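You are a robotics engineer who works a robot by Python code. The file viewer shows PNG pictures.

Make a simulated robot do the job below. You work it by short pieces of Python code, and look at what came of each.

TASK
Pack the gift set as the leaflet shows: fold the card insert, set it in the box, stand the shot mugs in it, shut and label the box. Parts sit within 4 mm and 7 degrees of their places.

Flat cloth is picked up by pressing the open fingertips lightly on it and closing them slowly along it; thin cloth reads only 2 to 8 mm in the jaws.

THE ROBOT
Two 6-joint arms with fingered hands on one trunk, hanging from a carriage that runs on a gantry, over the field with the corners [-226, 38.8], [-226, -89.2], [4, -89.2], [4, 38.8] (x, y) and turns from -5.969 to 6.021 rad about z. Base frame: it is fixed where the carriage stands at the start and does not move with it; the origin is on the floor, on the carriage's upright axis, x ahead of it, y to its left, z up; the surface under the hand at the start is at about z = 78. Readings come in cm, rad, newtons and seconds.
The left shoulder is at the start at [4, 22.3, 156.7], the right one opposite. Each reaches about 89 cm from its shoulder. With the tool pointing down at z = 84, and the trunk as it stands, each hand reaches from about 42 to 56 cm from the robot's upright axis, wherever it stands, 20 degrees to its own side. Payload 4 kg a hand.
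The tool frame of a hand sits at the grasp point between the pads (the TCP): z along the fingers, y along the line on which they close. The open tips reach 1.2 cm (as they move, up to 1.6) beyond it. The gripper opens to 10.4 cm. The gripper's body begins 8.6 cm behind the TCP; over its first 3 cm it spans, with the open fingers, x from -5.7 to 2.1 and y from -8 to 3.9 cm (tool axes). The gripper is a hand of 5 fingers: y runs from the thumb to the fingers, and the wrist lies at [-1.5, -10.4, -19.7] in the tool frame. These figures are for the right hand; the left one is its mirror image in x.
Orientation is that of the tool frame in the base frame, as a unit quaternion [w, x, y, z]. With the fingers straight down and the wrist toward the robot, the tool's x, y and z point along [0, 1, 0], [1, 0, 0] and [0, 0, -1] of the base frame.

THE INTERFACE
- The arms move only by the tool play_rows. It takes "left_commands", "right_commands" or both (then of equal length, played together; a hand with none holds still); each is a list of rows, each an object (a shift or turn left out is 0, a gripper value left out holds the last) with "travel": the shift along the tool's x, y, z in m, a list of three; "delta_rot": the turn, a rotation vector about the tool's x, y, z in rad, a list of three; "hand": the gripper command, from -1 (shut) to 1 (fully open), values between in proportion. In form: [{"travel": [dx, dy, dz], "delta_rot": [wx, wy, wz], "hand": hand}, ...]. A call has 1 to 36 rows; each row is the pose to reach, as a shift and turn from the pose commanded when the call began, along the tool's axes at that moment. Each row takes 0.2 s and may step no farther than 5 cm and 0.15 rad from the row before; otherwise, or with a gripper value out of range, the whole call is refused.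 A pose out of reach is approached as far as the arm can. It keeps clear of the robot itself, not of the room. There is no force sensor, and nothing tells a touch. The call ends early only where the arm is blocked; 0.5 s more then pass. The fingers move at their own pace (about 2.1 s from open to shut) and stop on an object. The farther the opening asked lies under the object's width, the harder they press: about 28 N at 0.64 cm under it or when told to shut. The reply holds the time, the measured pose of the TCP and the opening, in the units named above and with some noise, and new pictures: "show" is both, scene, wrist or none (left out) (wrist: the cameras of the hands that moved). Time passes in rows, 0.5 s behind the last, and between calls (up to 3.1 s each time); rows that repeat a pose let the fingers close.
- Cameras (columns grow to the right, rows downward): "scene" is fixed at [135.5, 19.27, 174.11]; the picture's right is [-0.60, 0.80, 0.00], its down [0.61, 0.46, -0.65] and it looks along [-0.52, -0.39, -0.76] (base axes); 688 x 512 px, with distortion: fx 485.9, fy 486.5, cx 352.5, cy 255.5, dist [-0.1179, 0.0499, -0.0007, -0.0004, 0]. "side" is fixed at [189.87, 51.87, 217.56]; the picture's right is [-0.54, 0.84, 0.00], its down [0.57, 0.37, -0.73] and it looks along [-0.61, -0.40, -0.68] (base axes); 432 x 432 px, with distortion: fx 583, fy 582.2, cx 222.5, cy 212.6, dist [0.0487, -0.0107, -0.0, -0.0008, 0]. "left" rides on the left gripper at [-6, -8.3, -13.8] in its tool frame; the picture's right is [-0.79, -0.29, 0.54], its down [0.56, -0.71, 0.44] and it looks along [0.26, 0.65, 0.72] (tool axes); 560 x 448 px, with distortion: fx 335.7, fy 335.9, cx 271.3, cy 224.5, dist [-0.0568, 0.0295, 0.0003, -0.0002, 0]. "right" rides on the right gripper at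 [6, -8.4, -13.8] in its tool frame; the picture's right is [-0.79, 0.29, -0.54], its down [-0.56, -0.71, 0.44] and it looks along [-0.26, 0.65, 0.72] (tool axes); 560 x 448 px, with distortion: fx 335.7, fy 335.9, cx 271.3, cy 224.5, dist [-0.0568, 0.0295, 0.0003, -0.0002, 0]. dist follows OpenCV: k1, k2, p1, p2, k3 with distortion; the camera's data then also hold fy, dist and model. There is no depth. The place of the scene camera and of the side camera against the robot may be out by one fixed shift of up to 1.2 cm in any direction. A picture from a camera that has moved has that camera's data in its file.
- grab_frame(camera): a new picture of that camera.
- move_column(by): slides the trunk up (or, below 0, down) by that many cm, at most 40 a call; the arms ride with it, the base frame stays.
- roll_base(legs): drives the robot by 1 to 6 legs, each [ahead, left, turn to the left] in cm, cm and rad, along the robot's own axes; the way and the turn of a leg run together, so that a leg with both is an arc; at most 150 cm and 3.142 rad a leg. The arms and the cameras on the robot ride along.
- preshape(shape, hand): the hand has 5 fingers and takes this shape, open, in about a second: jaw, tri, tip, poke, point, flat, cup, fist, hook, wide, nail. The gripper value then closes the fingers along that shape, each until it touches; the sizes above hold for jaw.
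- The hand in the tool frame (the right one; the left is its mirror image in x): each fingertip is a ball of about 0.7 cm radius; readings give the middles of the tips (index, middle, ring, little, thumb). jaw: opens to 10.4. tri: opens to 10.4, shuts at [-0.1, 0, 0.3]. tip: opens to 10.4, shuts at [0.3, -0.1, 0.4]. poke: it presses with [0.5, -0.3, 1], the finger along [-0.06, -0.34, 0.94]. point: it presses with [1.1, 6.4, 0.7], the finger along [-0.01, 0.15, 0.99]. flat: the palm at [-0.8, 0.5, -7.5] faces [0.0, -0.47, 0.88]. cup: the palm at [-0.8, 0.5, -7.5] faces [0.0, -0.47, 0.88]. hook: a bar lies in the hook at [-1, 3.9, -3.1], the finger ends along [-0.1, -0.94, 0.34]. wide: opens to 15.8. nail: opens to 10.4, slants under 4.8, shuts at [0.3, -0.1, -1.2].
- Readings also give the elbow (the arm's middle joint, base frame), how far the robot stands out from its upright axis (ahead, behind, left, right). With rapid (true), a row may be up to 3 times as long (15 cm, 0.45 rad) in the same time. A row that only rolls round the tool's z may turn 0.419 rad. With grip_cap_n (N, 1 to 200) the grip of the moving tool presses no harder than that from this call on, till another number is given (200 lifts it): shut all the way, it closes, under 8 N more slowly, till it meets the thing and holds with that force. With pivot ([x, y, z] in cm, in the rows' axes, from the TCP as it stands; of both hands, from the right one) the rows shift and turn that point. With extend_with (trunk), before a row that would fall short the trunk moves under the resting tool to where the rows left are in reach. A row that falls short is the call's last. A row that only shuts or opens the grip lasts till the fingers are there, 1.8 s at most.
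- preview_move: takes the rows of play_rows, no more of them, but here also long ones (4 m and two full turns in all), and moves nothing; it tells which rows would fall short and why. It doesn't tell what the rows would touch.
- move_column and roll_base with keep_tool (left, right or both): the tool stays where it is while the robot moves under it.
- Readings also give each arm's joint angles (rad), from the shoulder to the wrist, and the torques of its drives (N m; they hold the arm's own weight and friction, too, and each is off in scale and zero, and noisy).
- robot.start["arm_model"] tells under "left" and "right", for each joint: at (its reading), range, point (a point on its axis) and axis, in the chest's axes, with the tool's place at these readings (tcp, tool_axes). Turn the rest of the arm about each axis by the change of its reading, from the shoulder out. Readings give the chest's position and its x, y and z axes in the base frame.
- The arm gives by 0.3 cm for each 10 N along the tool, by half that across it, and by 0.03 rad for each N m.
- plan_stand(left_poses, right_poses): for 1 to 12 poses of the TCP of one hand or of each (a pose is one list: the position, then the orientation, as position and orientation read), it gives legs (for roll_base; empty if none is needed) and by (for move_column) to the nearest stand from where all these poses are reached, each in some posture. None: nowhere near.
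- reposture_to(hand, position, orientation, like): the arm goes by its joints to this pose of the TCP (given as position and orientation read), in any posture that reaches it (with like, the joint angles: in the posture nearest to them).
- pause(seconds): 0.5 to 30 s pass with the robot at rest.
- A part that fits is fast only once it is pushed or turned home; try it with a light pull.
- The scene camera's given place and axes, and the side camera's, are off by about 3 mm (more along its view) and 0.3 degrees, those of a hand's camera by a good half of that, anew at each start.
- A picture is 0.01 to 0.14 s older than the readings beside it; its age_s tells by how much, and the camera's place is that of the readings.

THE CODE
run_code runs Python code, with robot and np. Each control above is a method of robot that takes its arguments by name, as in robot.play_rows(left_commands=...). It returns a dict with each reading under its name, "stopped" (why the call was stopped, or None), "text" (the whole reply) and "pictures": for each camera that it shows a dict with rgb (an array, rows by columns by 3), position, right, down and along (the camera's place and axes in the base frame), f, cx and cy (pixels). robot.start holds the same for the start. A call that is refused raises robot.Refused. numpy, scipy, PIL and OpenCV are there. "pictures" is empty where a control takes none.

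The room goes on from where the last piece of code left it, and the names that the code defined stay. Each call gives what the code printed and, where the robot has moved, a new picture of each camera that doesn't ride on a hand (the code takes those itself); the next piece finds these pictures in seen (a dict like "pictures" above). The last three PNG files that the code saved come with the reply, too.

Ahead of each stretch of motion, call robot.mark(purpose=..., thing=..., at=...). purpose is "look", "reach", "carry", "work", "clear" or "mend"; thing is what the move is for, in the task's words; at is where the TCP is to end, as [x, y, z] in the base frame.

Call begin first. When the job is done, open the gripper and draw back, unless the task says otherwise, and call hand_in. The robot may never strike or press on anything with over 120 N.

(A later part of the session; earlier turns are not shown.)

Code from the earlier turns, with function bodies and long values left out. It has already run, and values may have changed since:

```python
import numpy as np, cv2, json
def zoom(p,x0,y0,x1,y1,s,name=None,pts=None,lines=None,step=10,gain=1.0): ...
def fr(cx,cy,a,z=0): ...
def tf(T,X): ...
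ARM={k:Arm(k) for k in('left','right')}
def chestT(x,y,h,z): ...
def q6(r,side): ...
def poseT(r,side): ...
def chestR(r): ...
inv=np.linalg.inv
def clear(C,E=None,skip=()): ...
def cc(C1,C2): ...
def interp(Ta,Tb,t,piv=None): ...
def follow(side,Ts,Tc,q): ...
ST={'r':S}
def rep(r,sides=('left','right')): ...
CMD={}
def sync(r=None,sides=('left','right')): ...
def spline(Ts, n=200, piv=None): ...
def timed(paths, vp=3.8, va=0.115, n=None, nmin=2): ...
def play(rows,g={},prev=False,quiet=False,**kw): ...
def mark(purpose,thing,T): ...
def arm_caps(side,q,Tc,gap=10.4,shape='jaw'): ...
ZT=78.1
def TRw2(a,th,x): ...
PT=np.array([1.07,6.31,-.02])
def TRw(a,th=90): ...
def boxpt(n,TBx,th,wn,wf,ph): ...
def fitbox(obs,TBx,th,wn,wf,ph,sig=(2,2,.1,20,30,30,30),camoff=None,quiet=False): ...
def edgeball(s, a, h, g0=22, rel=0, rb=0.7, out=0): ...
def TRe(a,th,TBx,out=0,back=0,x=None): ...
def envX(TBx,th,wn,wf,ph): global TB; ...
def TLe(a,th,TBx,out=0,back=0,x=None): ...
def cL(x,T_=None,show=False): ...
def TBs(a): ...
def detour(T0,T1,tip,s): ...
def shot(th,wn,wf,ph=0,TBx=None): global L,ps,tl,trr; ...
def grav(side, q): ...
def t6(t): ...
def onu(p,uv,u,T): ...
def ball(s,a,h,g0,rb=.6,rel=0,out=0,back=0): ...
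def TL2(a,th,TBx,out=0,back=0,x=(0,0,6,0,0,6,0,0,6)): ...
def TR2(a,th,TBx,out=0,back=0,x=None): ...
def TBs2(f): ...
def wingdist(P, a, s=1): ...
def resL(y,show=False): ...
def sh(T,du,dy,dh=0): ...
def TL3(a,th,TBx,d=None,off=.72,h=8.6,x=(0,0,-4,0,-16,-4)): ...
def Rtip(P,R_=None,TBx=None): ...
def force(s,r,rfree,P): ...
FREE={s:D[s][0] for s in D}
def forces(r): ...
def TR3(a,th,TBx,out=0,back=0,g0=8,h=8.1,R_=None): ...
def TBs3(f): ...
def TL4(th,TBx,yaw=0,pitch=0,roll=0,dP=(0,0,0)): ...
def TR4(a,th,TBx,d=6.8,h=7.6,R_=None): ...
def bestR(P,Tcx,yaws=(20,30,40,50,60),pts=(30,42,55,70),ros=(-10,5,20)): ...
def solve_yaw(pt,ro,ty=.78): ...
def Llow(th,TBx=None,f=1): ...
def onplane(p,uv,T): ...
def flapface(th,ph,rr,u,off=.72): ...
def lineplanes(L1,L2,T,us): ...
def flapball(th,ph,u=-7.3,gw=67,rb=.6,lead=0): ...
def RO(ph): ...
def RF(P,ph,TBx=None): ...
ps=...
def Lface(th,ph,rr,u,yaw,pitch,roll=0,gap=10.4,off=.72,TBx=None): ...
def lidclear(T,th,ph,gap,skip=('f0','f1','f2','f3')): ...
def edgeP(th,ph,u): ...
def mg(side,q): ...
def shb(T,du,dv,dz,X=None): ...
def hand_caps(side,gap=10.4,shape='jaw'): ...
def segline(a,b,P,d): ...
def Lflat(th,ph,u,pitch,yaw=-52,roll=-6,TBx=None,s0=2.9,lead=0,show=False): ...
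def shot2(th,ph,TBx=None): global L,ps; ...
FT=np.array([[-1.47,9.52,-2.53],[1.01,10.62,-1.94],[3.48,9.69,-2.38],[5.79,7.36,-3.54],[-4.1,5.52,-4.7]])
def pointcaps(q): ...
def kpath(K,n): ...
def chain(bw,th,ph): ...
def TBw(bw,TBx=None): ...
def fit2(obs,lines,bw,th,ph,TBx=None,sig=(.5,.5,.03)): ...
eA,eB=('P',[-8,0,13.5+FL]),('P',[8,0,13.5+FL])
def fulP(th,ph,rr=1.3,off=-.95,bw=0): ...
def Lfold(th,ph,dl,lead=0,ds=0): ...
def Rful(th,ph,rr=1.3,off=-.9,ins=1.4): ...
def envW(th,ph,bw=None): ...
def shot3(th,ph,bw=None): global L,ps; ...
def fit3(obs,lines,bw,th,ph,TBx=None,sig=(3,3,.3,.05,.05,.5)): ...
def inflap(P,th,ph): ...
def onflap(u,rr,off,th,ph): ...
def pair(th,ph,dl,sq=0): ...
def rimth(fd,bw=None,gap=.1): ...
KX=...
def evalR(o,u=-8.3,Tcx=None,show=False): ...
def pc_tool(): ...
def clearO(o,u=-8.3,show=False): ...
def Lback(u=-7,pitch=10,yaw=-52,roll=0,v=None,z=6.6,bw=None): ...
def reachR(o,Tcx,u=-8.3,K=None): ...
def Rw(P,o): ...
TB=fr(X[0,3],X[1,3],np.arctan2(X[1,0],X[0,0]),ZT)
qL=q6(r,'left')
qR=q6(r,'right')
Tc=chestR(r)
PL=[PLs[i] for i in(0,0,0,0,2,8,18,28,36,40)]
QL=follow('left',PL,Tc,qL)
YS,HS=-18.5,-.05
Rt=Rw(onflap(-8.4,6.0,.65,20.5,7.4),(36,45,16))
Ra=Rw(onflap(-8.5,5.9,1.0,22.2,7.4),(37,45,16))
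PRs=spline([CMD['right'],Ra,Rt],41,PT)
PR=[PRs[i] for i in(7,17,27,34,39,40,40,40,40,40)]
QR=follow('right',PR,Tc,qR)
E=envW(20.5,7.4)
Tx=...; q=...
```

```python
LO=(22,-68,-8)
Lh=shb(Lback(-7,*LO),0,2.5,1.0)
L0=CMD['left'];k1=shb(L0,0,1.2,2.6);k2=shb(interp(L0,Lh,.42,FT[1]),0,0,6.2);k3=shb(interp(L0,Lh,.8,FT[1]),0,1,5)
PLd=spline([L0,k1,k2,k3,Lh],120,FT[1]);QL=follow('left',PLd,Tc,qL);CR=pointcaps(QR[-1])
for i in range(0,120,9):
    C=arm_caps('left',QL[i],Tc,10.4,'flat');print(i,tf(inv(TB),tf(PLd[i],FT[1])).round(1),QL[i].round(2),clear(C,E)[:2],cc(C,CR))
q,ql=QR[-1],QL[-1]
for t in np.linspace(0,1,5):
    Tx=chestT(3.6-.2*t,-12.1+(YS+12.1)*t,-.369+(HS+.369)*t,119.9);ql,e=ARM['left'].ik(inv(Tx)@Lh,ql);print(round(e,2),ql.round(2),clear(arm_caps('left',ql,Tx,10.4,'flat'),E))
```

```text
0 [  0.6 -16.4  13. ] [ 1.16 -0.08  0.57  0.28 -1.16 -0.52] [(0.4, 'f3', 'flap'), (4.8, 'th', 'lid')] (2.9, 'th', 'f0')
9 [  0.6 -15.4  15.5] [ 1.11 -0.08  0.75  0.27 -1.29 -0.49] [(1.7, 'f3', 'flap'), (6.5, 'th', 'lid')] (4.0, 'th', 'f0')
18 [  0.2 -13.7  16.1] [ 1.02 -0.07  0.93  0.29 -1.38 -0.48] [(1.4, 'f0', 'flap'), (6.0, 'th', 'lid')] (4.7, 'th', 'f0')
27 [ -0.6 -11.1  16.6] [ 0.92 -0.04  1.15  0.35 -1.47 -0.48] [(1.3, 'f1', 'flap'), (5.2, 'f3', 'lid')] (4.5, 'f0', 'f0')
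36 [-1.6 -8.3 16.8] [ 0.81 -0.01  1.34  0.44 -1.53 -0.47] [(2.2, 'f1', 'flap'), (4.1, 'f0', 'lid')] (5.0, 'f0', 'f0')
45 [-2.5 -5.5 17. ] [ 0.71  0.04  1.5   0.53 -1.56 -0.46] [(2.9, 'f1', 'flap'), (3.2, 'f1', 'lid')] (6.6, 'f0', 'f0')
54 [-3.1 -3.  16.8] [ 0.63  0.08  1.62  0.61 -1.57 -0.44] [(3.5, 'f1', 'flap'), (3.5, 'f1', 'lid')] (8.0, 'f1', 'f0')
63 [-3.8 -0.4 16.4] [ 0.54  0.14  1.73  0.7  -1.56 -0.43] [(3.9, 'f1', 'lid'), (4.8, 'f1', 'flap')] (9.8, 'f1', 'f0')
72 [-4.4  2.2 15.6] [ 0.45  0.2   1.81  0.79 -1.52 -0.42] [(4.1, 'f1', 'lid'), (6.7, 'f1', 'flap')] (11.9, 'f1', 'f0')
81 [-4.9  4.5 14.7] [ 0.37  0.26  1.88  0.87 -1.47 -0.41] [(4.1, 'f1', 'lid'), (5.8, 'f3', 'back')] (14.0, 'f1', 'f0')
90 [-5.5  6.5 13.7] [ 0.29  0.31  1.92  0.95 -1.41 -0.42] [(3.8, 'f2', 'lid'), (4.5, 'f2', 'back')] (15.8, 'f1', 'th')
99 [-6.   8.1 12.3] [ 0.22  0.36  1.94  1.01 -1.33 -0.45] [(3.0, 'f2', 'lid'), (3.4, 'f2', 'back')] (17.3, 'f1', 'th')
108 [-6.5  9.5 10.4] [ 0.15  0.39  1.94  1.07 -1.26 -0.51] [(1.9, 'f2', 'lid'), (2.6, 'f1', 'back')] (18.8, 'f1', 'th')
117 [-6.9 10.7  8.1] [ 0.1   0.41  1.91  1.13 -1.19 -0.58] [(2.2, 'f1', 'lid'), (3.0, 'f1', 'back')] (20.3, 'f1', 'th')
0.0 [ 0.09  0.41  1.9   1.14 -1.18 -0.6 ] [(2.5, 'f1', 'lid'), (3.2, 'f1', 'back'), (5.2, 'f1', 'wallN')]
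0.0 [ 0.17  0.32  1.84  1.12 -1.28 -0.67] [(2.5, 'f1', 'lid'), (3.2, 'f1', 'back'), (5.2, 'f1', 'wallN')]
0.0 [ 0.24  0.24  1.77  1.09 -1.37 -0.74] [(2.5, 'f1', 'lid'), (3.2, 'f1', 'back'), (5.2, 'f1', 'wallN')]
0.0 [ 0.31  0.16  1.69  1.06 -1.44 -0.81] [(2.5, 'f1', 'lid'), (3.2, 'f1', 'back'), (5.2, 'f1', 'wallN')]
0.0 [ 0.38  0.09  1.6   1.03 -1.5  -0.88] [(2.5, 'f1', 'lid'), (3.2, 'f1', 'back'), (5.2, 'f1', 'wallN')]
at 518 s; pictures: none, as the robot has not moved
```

```python
k1=shb(L0,0,1.0,3.0);k2=shb(interp(L0,Lh,.38,FT[1]),0,0,6.8)
PLd=spline([L0,k1,k2,k3,Lh],120,FT[1]);QL=follow('left',PLd,Tc,qL);print(min(clear(arm_caps('left',QL[i],Tc,10.4,'flat'),E)[0] for i in range(9,120,5)))
rl=timed({'left':PLd},3.0,.1)['left'];PL=[L0]*4+rl;PR=[PRs[i] for i in(7,17,27,34,39)];PR+=[Rt]*(len(PL)-len(PR))
mark('reach','box',Lh)
r=play({'left':PL,'right':PR})
if not r['stopped'] and 'reach' not in r['text']:
    h0=r['robot x, y, heading'][2];dh=HS-h0;d=np.array([-.25,YS+12.1]);hm=h0+dh/2
    leg=[float(d@[np.cos(hm),np.sin(hm)]),float(d@[-np.sin(hm),np.cos(hm)]),float(dh)];print(leg)
    r=robot.roll_base(legs=[leg],keep_tool='both');rep(r);print([l for l in r['text'].split('\n') if ':' not in l or 'short' in l])
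    for s in('left','right'):print(s,poseT(r,s)[:3,3]-CMD[s][:3,3])
    sync();Tc=chestR(r)
FREE['left']=(q6(r,'left'),r['left_joint torques'])
shot3(20.5,7.4)
```

```text
(1.7, 'f1', 'flap')
t 522.3 stopped None base [3.5, -11.78, -0.369] chest [3.68, -12.11, 119.9]
left [59.24, -9.21, 79.88] [0.2, 0.958, 0.202, -0.028] gap 9.62 q [ 0.08  0.4   1.9   1.13 -1.17 -0.6 ]
right [73.32, -36.48, 88.45] [0.057, 0.461, 0.791, 0.398] gap 0.0 q [ 0.97 -0.1   0.61  1.35 -0.97 -1.18]
left meas-cmd [ 0.18 -0.12 -0.24] [ 0.05 -0.27  0.31]
right meas-cmd [-0.21 -0.03  0.  ] [ 0.19 -0.14  0.2 ]
[1.086479737846441, -6.312056858049453, 0.319]
t 526.1 stopped None base [3.75, -18.36, -0.049] chest [3.5, -18.35, 119.88]
left [58.94, -8.75, 80.0] [0.2, 0.958, 0.205, -0.03] gap 9.62 q [ 0.37  0.08  1.61  1.02 -1.49 -0.87]
right [73.33, -35.93, 88.56] [0.057, 0.46, 0.791, 0.399] gap 0.0 q [ 0.54  0.12  1.36  1.18 -0.87 -0.71]
[]
left [-0.12  0.34 -0.12]
right [-0.2   0.52  0.11]
left tips [[-8.7, 13.1, 8.0], [-6.8, 11.3, 7.5], [-4.1, 11.3, 7.3], [-1.0, 13.1, 7.2], [-9.7, 18.1, 8.9]] right [-8.17 -9.99 15.06]
[[-1.45, 9.61, -2.5], [1.01, 10.62, -1.94], [3.52, 9.85, -2.43], [5.88, 7.49, -3.63], [-4.11, 5.74, -4.72]] [1.11, 6.33, 0.05]
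left dt [0. 0. 0. 0. 0. 0.] F on thing (box axes) [0. 0. 0.]
right dt [-1.   -0.13 -0.33  0.05 -0.07  0.04] F on thing (box axes) [ 0.2  0.3 -0.4]
at 526 s; pictures: scene, side, a.png, b.png, c.png
```

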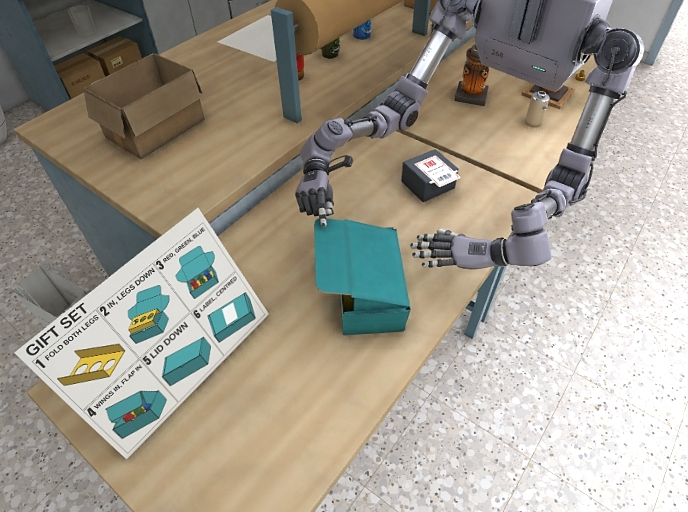

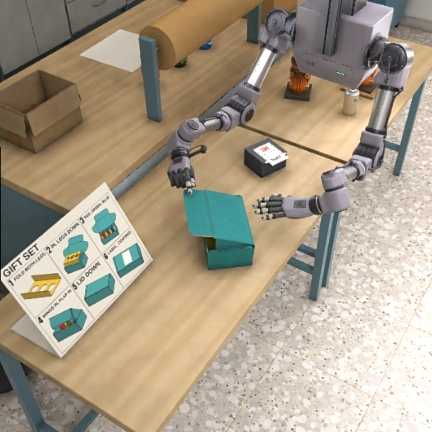

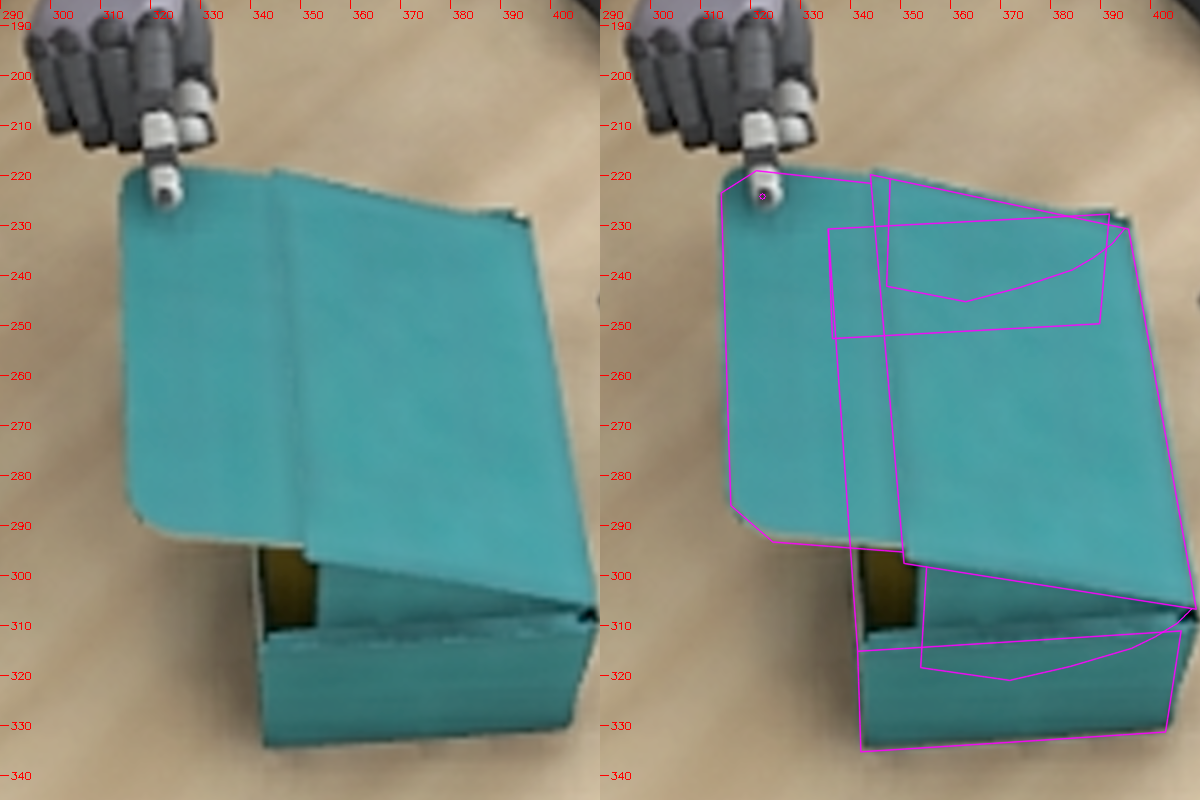

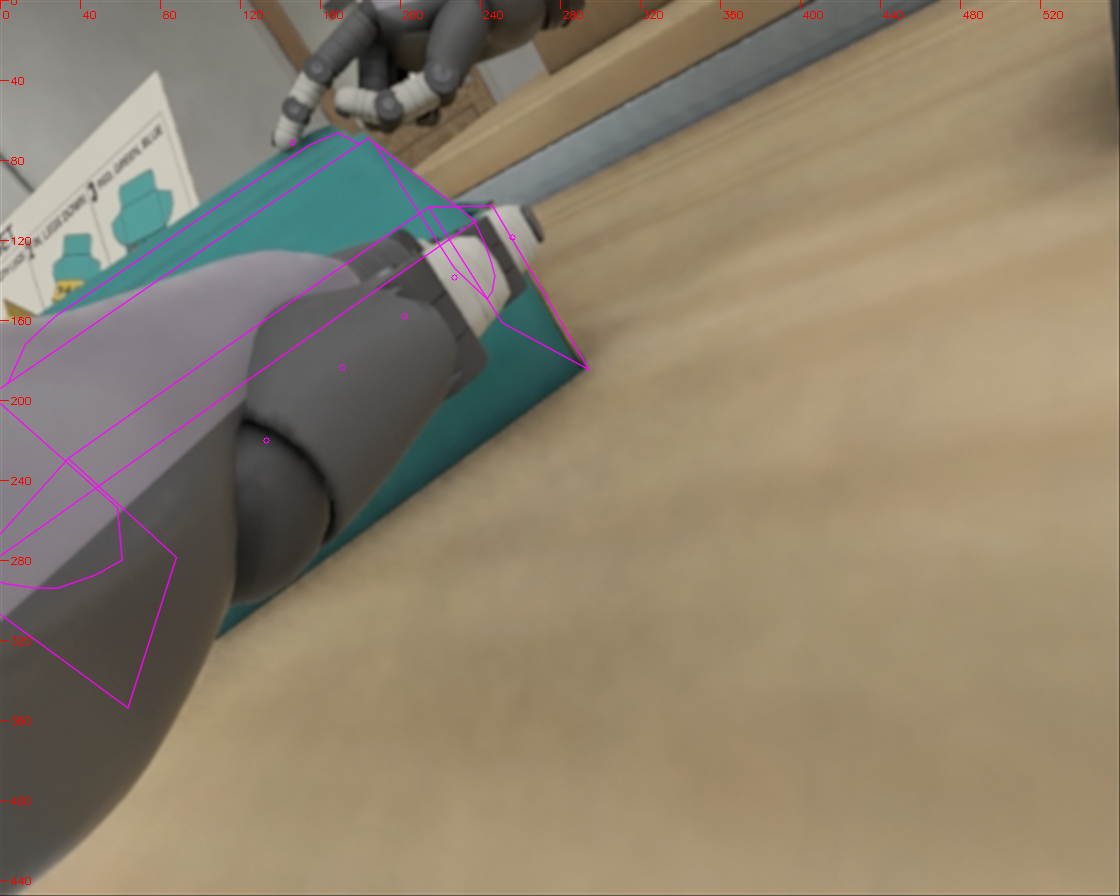

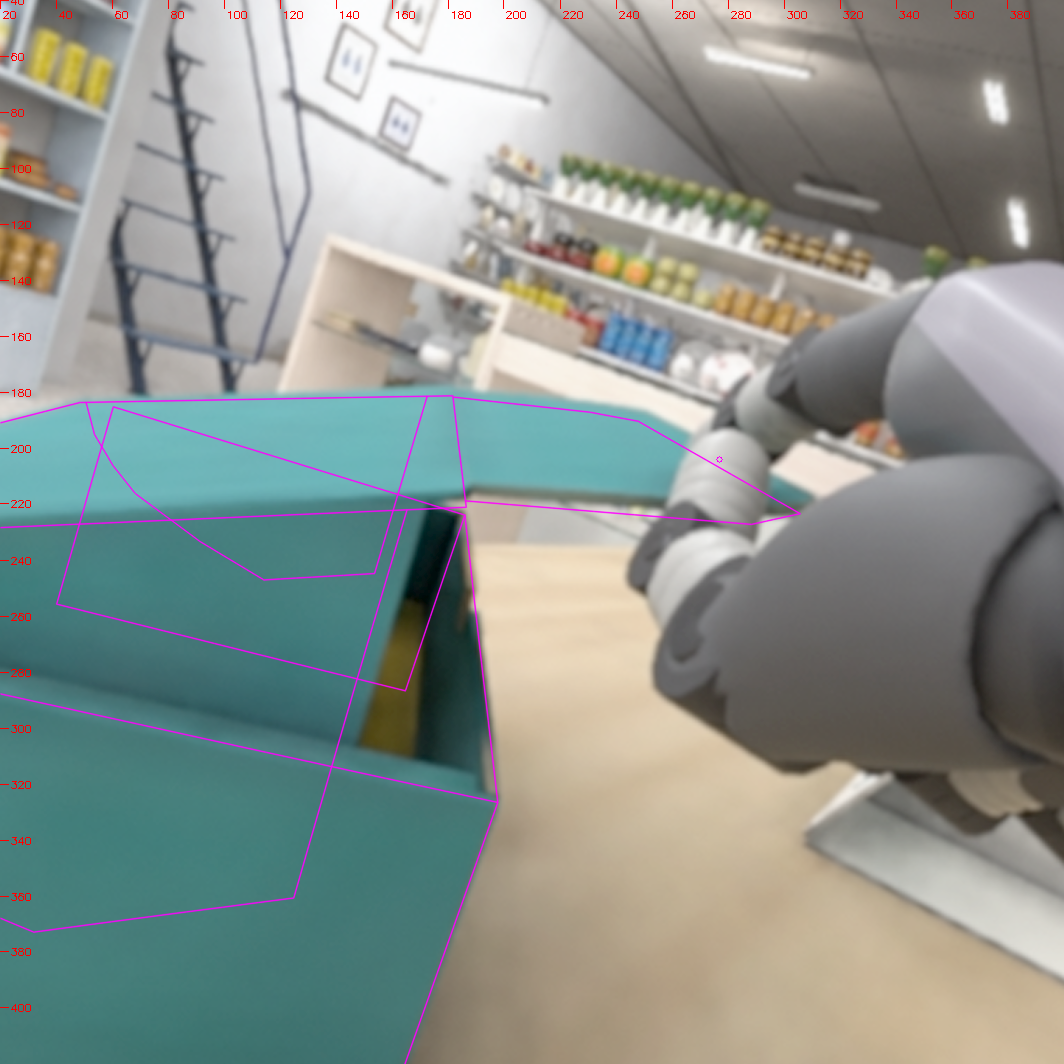

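```python
r=ST['r'];qL=q6(r,'left');qR=q6(r,'right');FREE['right']=(qR,r['right_joint torques'])
print([(fd,round(rimth(fd),1)) for fd in(-10,-20,-30,-40,-45,-50,-55,-60,-63)],inflap(tf(inv(TB),tf(CMD['right'],PT)),21,7.4))
Lb=Lback(-7.8,*LO,z=6.3);print(tf(inv(TB),tf(Lb,FT)).round(2))
RO2=(44,30,18)
def Rk(th,ph,rr,off,o=RO2,u=-8.3):return Rw(onflap(u,rr,off,th,ph),o)
keys=[CMD['right'],Rk(12,8,6.0,.7,(40,37,17)),Rk(1.4,10,6.2,.65)]
P1=timed({'right':spline(keys,60,PT)},1.5,.06)['right']
P2=[Rk(rimth(fd),rimth(fd)-fd,6.2-.55*(-fd-9)/36,off) for fd,off in[(-11,.55),(-15,.4),(-20,.3),(-26,.25),(-32,.25),(-38,.25),(-43,.25),(-45,.25)]]
PR=P1+P2;pl=timed({'left':spline([CMD['left'],Lb],20)},.9,.05)['left'];PL=pl+[Lb]*(len(PR)-len(pl))
QR=follow('right',PR,Tc,qR);QL=follow('left',PL,Tc,qL);print(len(P1),len(pl),QR.min(0),QR.max(0),QL[-1])
mark('work','box flap',PR[-1])
r=play({'left':PL,'right':PR})
shot3(rimth(-45),rimth(-45)+45)
```

```text
[(-10, np.float64(1.4)), (-20, np.float64(2.4)), (-30, np.float64(3.6)), (-40, np.float64(5.1)), (-45, np.float64(6.2)), (-50, np.float64(7.4)), (-55, np.float64(9.2)), (-60, np.float64(12.1)), (-63, np.float64(15.2))] [-8.24  5.53  0.74]
[[ -9.7   10.38   6.78]
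 [ -7.8    8.41   6.3 ]
 [ -5.14   8.58   6.02]
 [ -2.11  10.27   5.89]
 [-10.61  15.48   7.65]]
8 6 [ 0.55  0.12  0.78  1.18 -1.13 -0.97] [ 0.85  0.16  1.35  1.22 -0.89 -0.71] [ 0.41  0.01  1.52  0.96 -1.48 -0.92]
t 529.8 stopped None base [3.76, -18.36, -0.049] chest [3.5, -18.28, 119.89]
left [60.17, -11.75, 78.78] [0.202, 0.958, 0.2, -0.029] gap 9.62 q [ 0.41  0.01  1.52  0.96 -1.47 -0.92]
right [73.36, -37.47, 80.88] [-0.036, 0.415, 0.858, 0.301] gap 0.0 q [ 0.77  0.14  0.88  1.21 -1.1  -0.93]
left meas-cmd [ 0.04 -0.23 -0.04] [-0.2  -0.25  0.08]
right meas-cmd [ 0.42 -0.28  0.28] [ 0.63 -0.44 -0.83]
left tips [[-9.8, 10.1, 6.8], [-7.9, 8.3, 6.2], [-5.2, 8.3, 6.1], [-2.1, 10.0, 6.0], [-10.8, 15.1, 7.7]] right [ -8.18 -10.33   6.24]
[[-1.45, 9.61, -2.5], [0.96, 10.51, -1.9], [3.52, 9.85, -2.43], [5.88, 7.49, -3.63], [-4.11, 5.74, -4.72]] [1.16, 6.34, -0.02]
left dt [ 0.98 -2.09 -0.2   0.2   0.36 -0.  ] F on thing (box axes) [-0.6 -4.6 -0.8]
right dt [-3.97 -3.05 -2.83 -0.55 -1.49 -0.17] F on thing (box axes) [ 1.   4.9 -5.6]
at 530 s; pictures: scene, side, a.png, b.png, c.png
```

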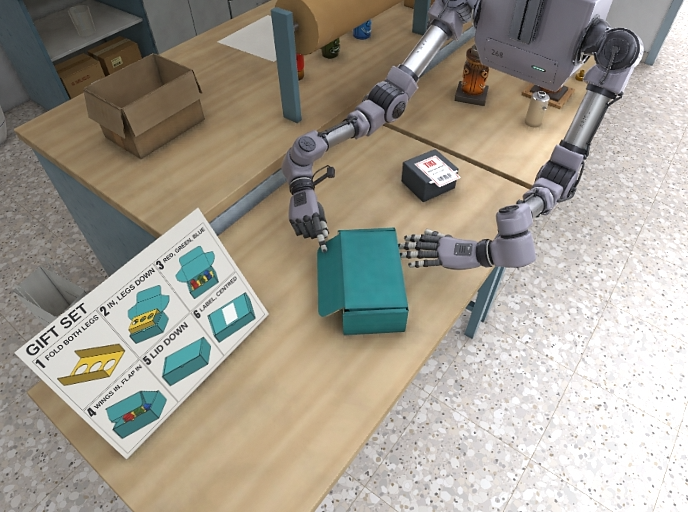

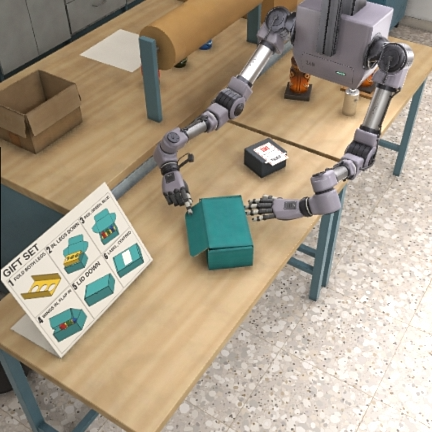

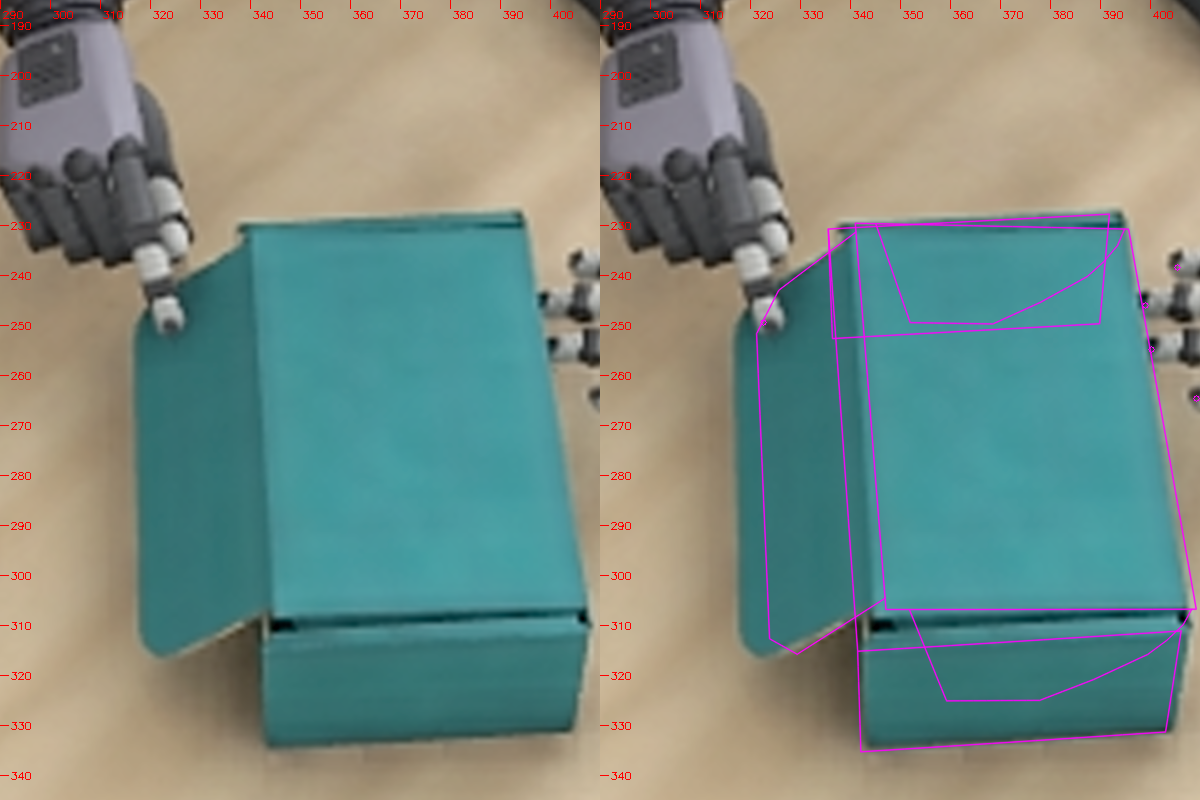

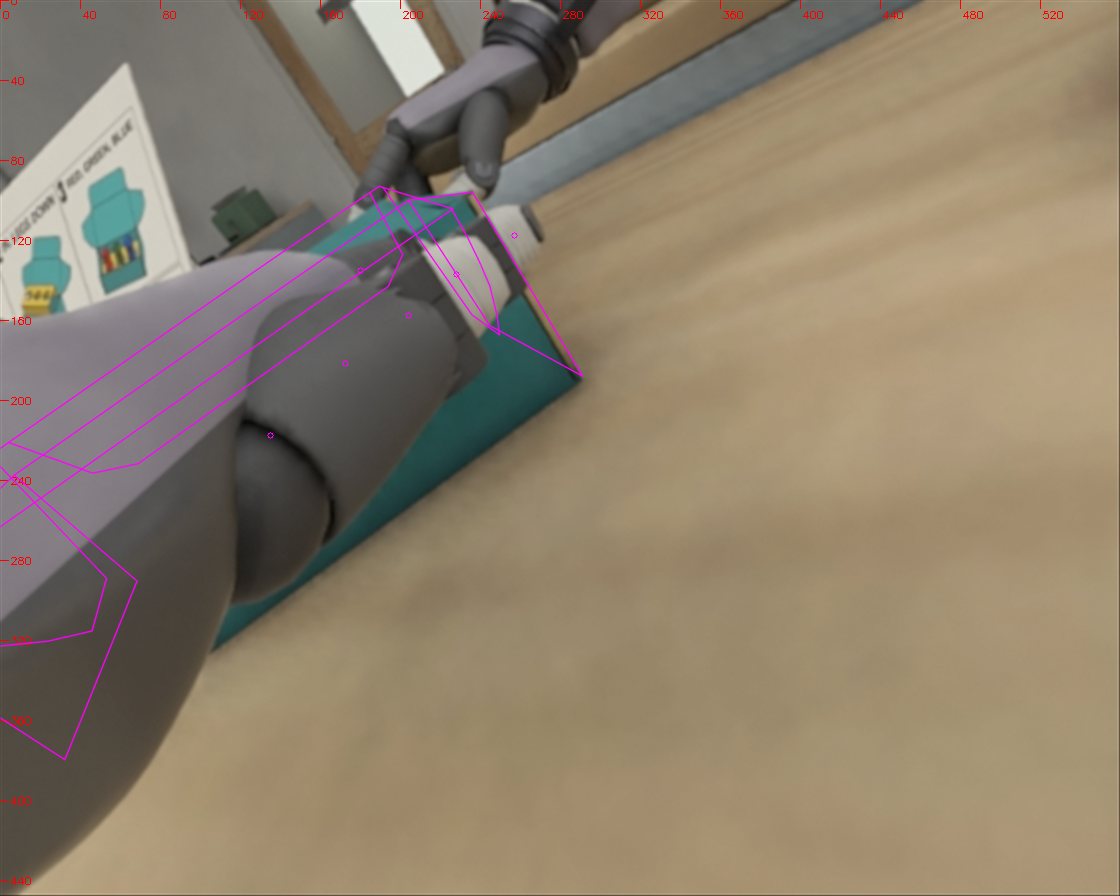

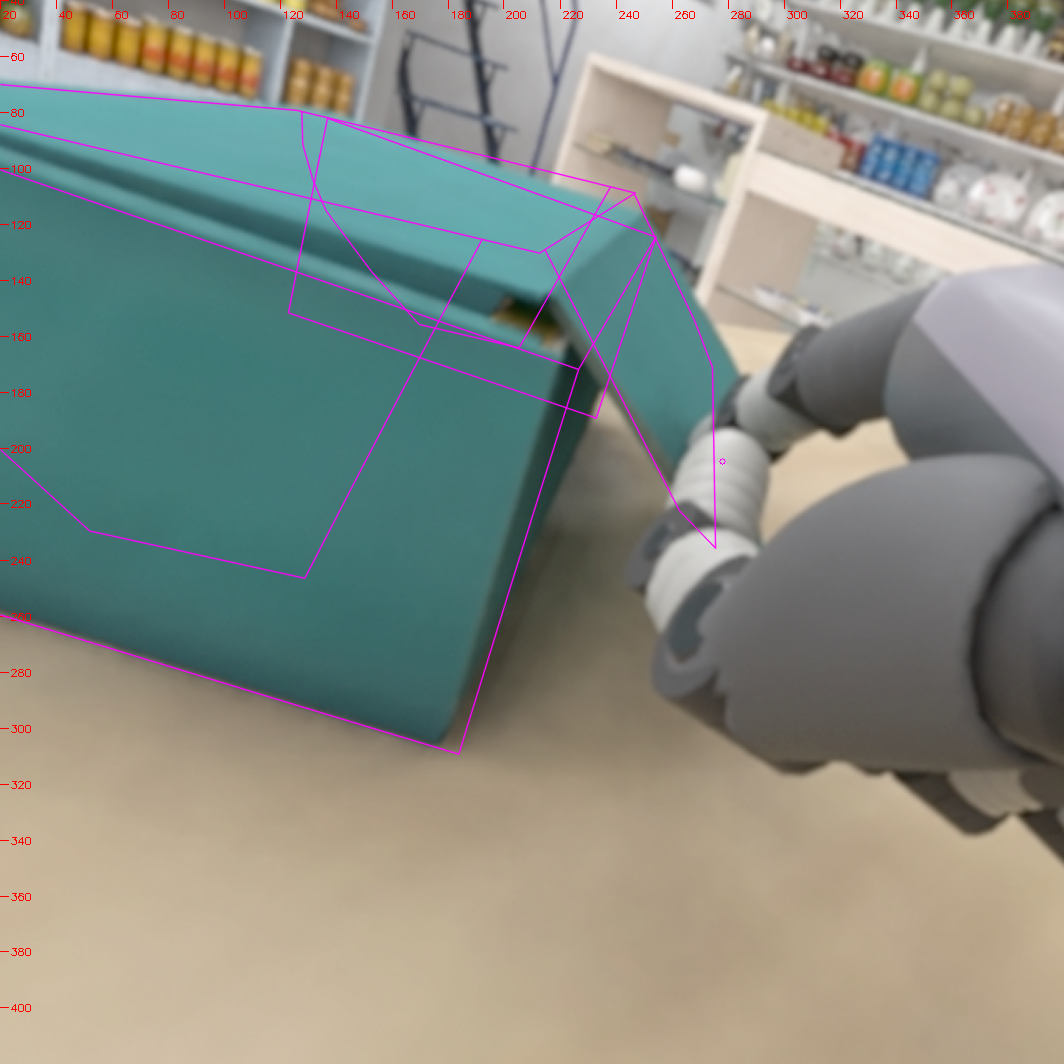

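```python
zoom(ps[0],305,215,420,340,8,'a.png',step=5,gain=1.3)
zoom(ps[2],0,50,320,330,3.5,'b.png',step=10,gain=1.8)
```

```text
at 530 s; pictures: a.png, b.png
```

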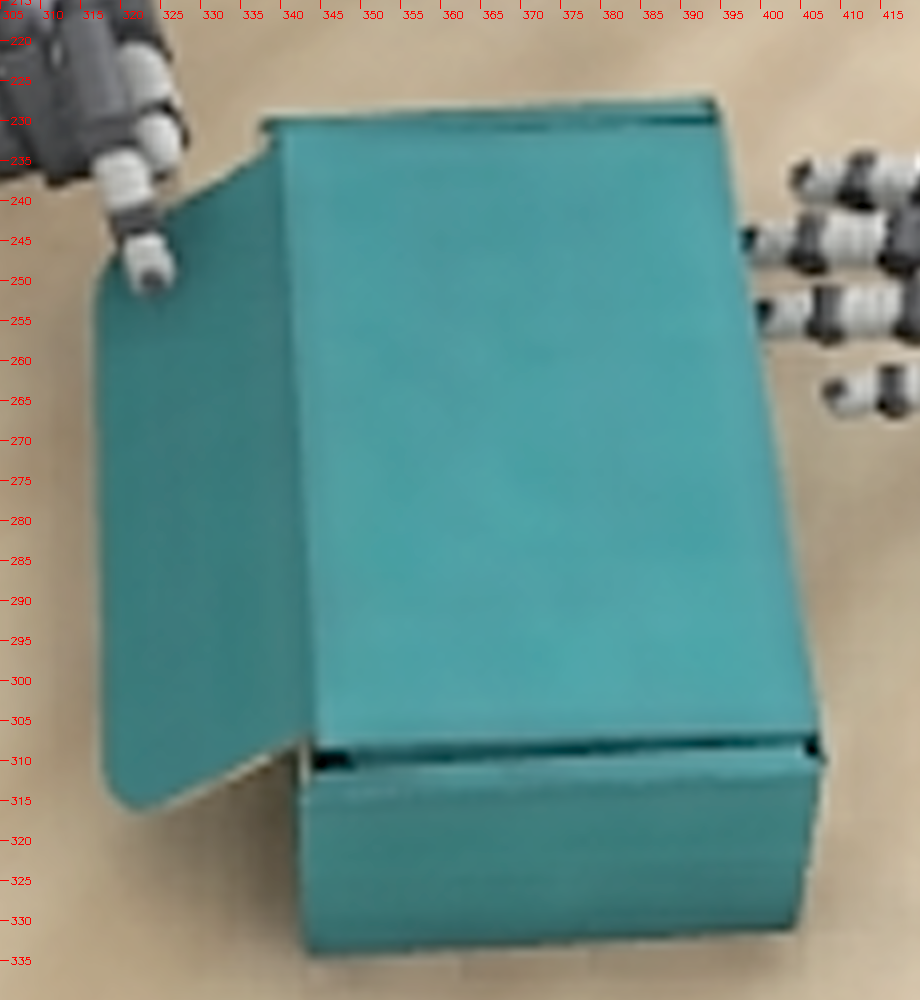

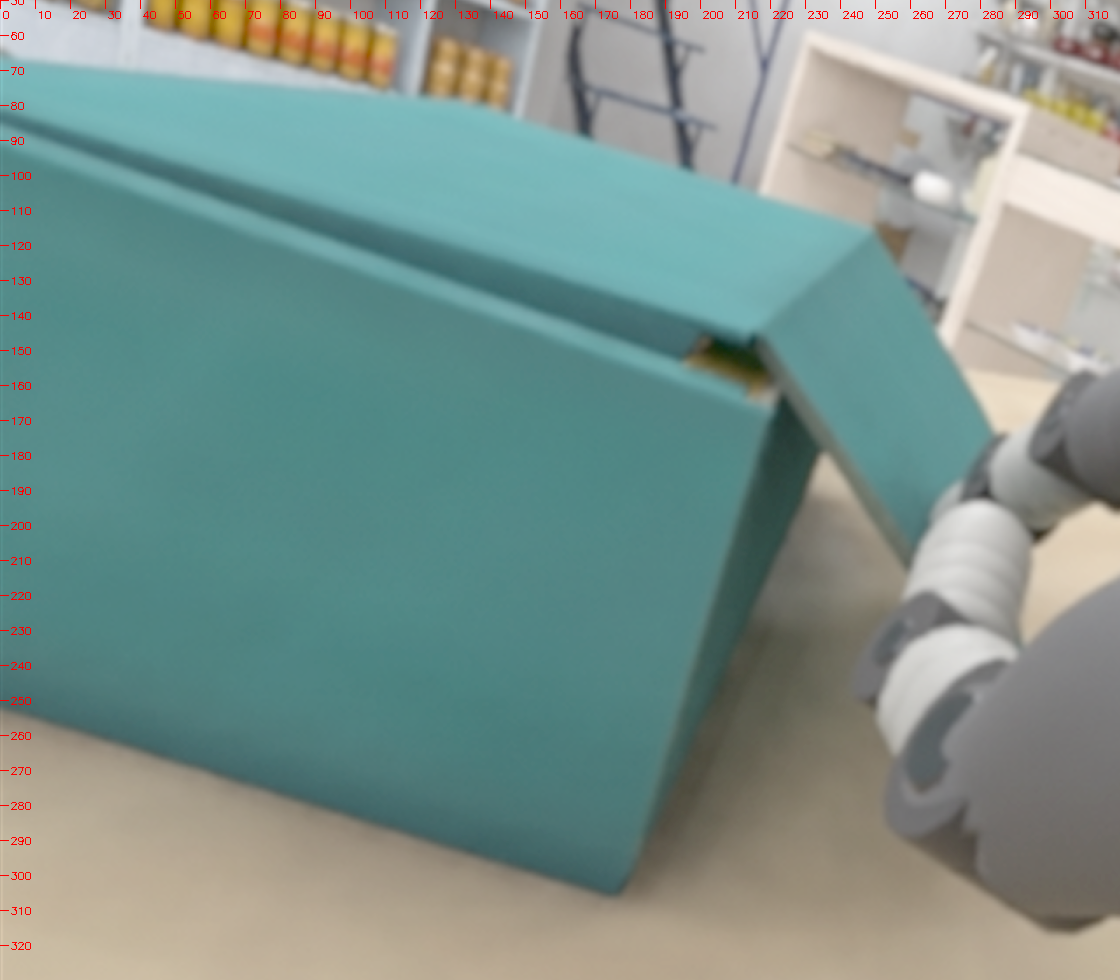

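```python
obs=[(ps[0],('B',[12.35,-6.95,0]),(343.4,334.6)),(ps[0],('B',[12.35,6.95,0]),(404.6,331)),(ps[0],('B',[12.35,-6.95,8.23]),(342.4,314.5)),(ps[0],('L',[12.35,0,0]),(408.3,310)),(ps[0],('L',[-12.35,0,0]),(394.3,227.2)),(ps[0],('B',[-12.35,-6.95,8.23]),(337.5,229.7)),
(ps[0],('L',[11.28,0,13.5]),(344,308.3)),
(ps[2],('B',[-12.35,-6.95,8.23]),(221.5,167.5)),(ps[2],('B',[-12.35,-6.95,0]),(178,306.3)),(ps[2],('L',[-11.28,0,13.5]),(214.5,147)),(ps[2],('L',[11.28,0,13.5]),(249,115.5)),(ps[3],('B',[-12.35,6.95,0]),(291,189.5))]
lines=[(ps[0],('P',[10.7,0,13.5]),('P',[10.7,0,19]),(327,314.7)),(ps[0],eA,eB,(317.7,305)),(ps[0],eA,eB,(316.7,260)),(ps[2],('P',[-10.7,0,13.5]),('P',[-10.7,0,19]),(257,205)),(ps[2],('P',[10.7,0,13.5]),('P',[10.7,0,19]),(280,167)),
(ps[2],('B',[-12.35,-6.95,8.23]),('B',[-12.35,6.95,8.23]),(5,94.5)),(ps[2],('B',[-12.35,-6.95,0]),('B',[-12.35,6.95,0]),(5,253.5))]
X,an=fit3(obs,lines,2.5,3.3,36,TB,sig=(1,1,.1,.01,.01,.05))
r=ST['r'];TB=fr(X[0,3],X[1,3],np.arctan2(X[1,0],X[0,0]),ZT);BW,TH0,PH0=an
print('tip',inflap(tf(inv(TB),tf(poseT(r,'right'),np.array(r['right_fingertips'][0]))),TH0,PH0),'cmd',inflap(tf(inv(TB),tf(CMD['right'],PT)),TH0,PH0))
print([(fd,round(rimth(fd),1)) for fd in(-35,-45,-55,-60,-65,-68)])
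```

```text
res [-0.6 -0.  -0.9 -0.2  0.3 -0.4 -0.4  0.8 -0.7  0.  -0.9  0.8  1.8 -0.1 -1.4  0.4 -0.3  0.1  0.4  0.1 -0.2  0.8  0.3 -0.   0.4  1.2  0.7  0.5  0.7
 -0.3 -0.1] 
d [0.05 0.29] [-0.3 -0.  -0.2] bw,th,ph [ 1.5  2.6 40.4] chain [[7.11, 8.27], [-6.38, 8.89], [-12.18, 4.38]] 
corner z NF NB FF FB [-0.   -0.01  0.08  0.07] from start [-3.33  2.99] 40.8
tip [-8.17  5.01  0.53] cmd [-8.29  4.85 -0.08]
[(-35, np.float64(2.1)), (-45, np.float64(2.9)), (-55, np.float64(4.2)), (-60, np.float64(5.2)), (-65, np.float64(6.8)), (-68, np.float64(8.5))]
at 530 s; pictures: none, as the robot has not moved
```

```python
qR=q6(r,'right');BW=1.0
def rr_(fd):return 4.85-.7*np.radians(-fd-38)
PR=[Rk(th,th-fd,rr_(fd)-dr,-.12) for th,fd,dr in[(2.6,-41,0),(3.0,-46,0),(3.6,-52,0),(4.5,-57,0),(5.6,-61,.05),(7,-63.5,.15),(8.7,-65,.2),(10,-66,.2)]]
print(follow('right',PR,Tc,qR)[-1],[tf(inv(TB),tf(T,PT)).round(2).tolist() for T in [CMD['right']]+PR])
r=play({'right':PR})
shot3(10,76)
```

```text
[ 0.68  0.11  1.07  1.13 -1.13 -0.82] [[-8.29, -10.16, 5.85], [-8.3, -10.0, 5.63], [-8.3, -9.65, 5.47], [-8.3, -9.22, 5.36], [-8.3, -8.83, 5.39], [-8.3, -8.48, 5.58], [-8.3, -8.21, 5.93], [-8.3, -8.02, 6.34], [-8.3, -7.89, 6.63]]
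t 531.9 stopped None base [3.75, -18.36, -0.049] chest [3.45, -18.34, 119.91]
right [71.74, -35.95, 81.38] [-0.036, 0.42, 0.858, 0.295] gap 9.59 q [ 0.68  0.12  1.06  1.13 -1.11 -0.81]
right meas-cmd [ 0.29 -0.47 -0.  ] [ 0.02  0.01 -1.3 ]
left tips [[-9.9, 10.0, 6.8], [-8.0, 8.2, 6.2], [-5.3, 8.2, 6.1], [-2.3, 9.9, 6.0], [-10.9, 15.0, 7.7]] right [-8.66 -8.46  6.43]
[[-1.45, 9.61, -2.5], [0.96, 10.51, -1.9], [3.52, 9.85, -2.43], [5.88, 7.49, -3.63], [-4.11, 5.74, -4.72]] [1.12, 5.96, 0.04]
left dt [ 1.04 -2.99  0.05  0.67  0.77  0.13] F on thing (box axes) [-1.1 -8.1 -0.4]
right dt [-1.26 -4.35  0.62  1.2  -1.45 -0.13] F on thing (box axes) [0.2 7.3 1.4]
at 532 s; pictures: scene, side, a.png, b.png, c.png
```

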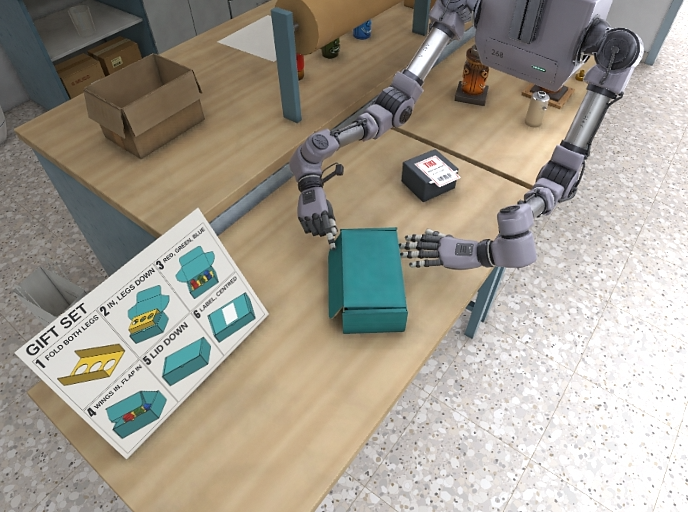

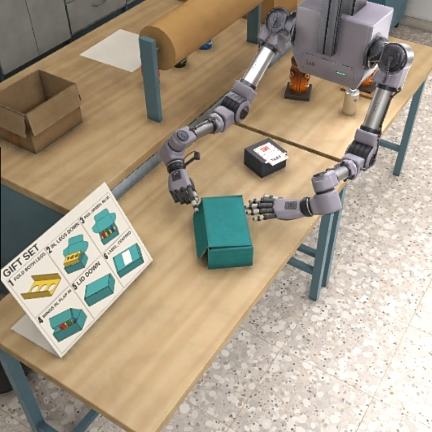

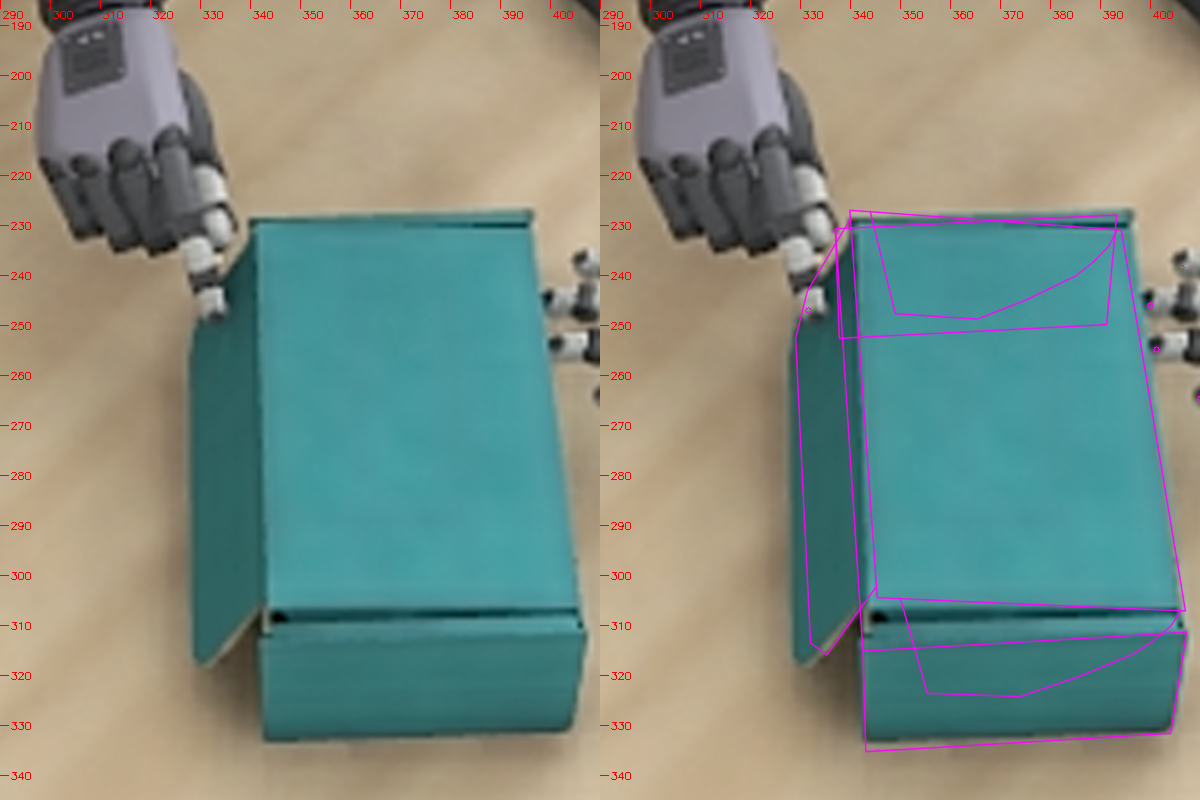

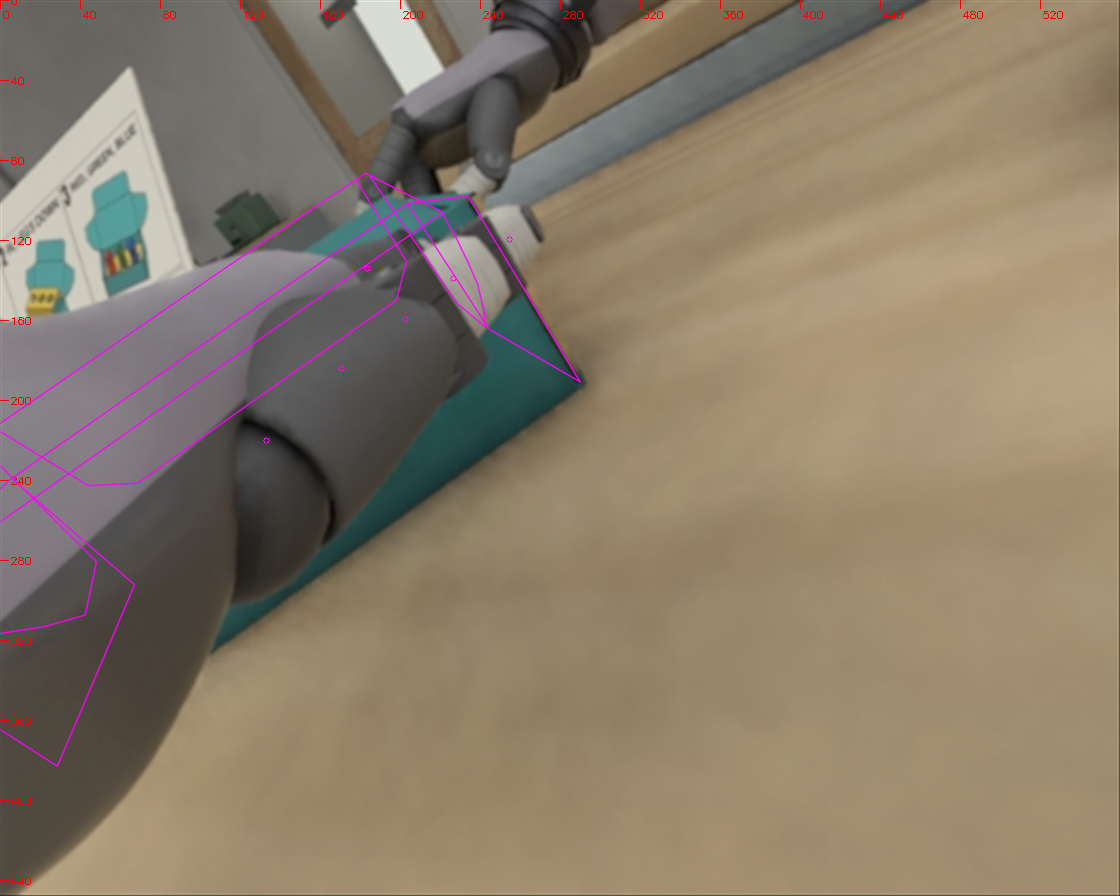

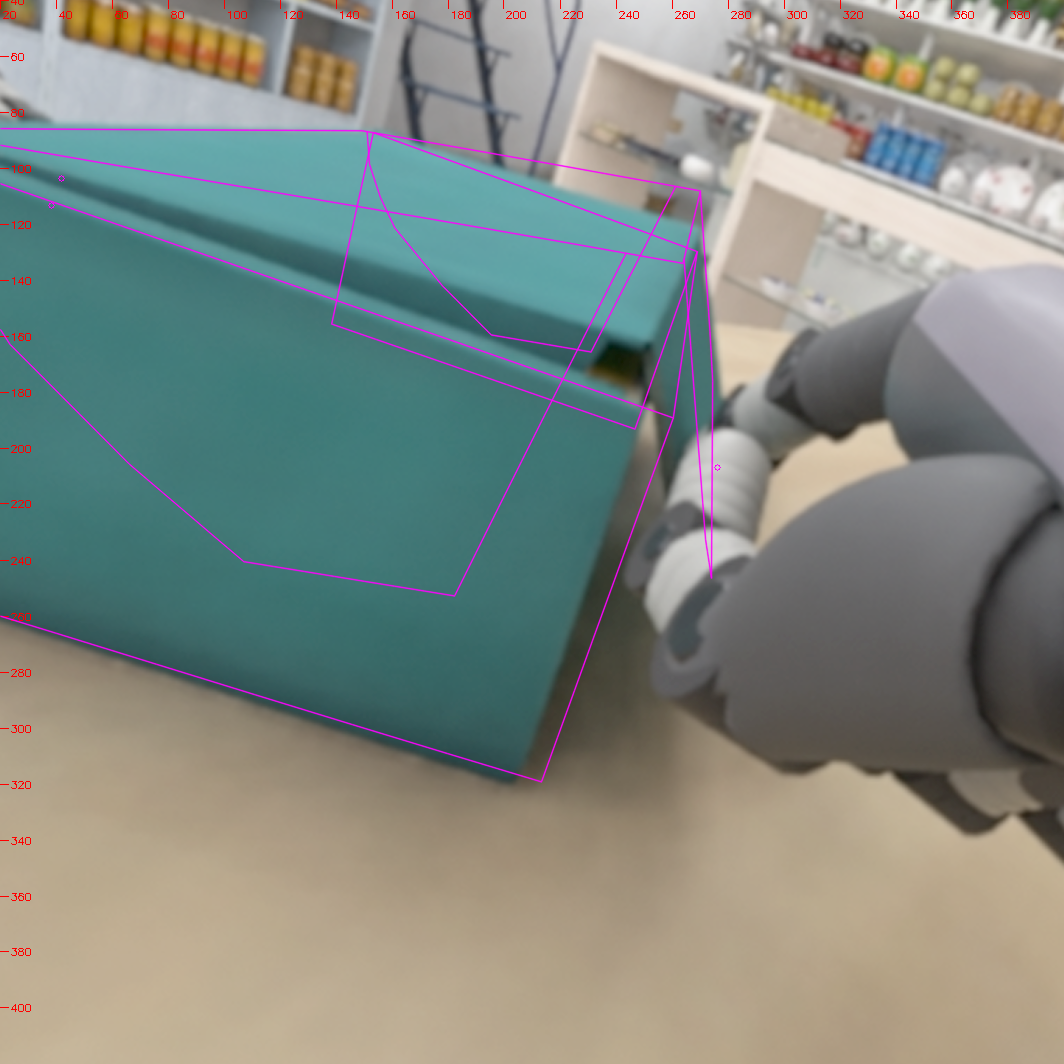

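```python
zoom(ps[0],305,215,420,340,8,'a.png',step=5,gain=1.3)
zoom(ps[2],0,60,320,340,3.5,'b.png',step=10,gain=1.8)
zoom(ps[1],175,185,265,280,10,'c.png',step=5,gain=1.3)
```

```text
at 532 s; pictures: a.png, b.png, c.png
```

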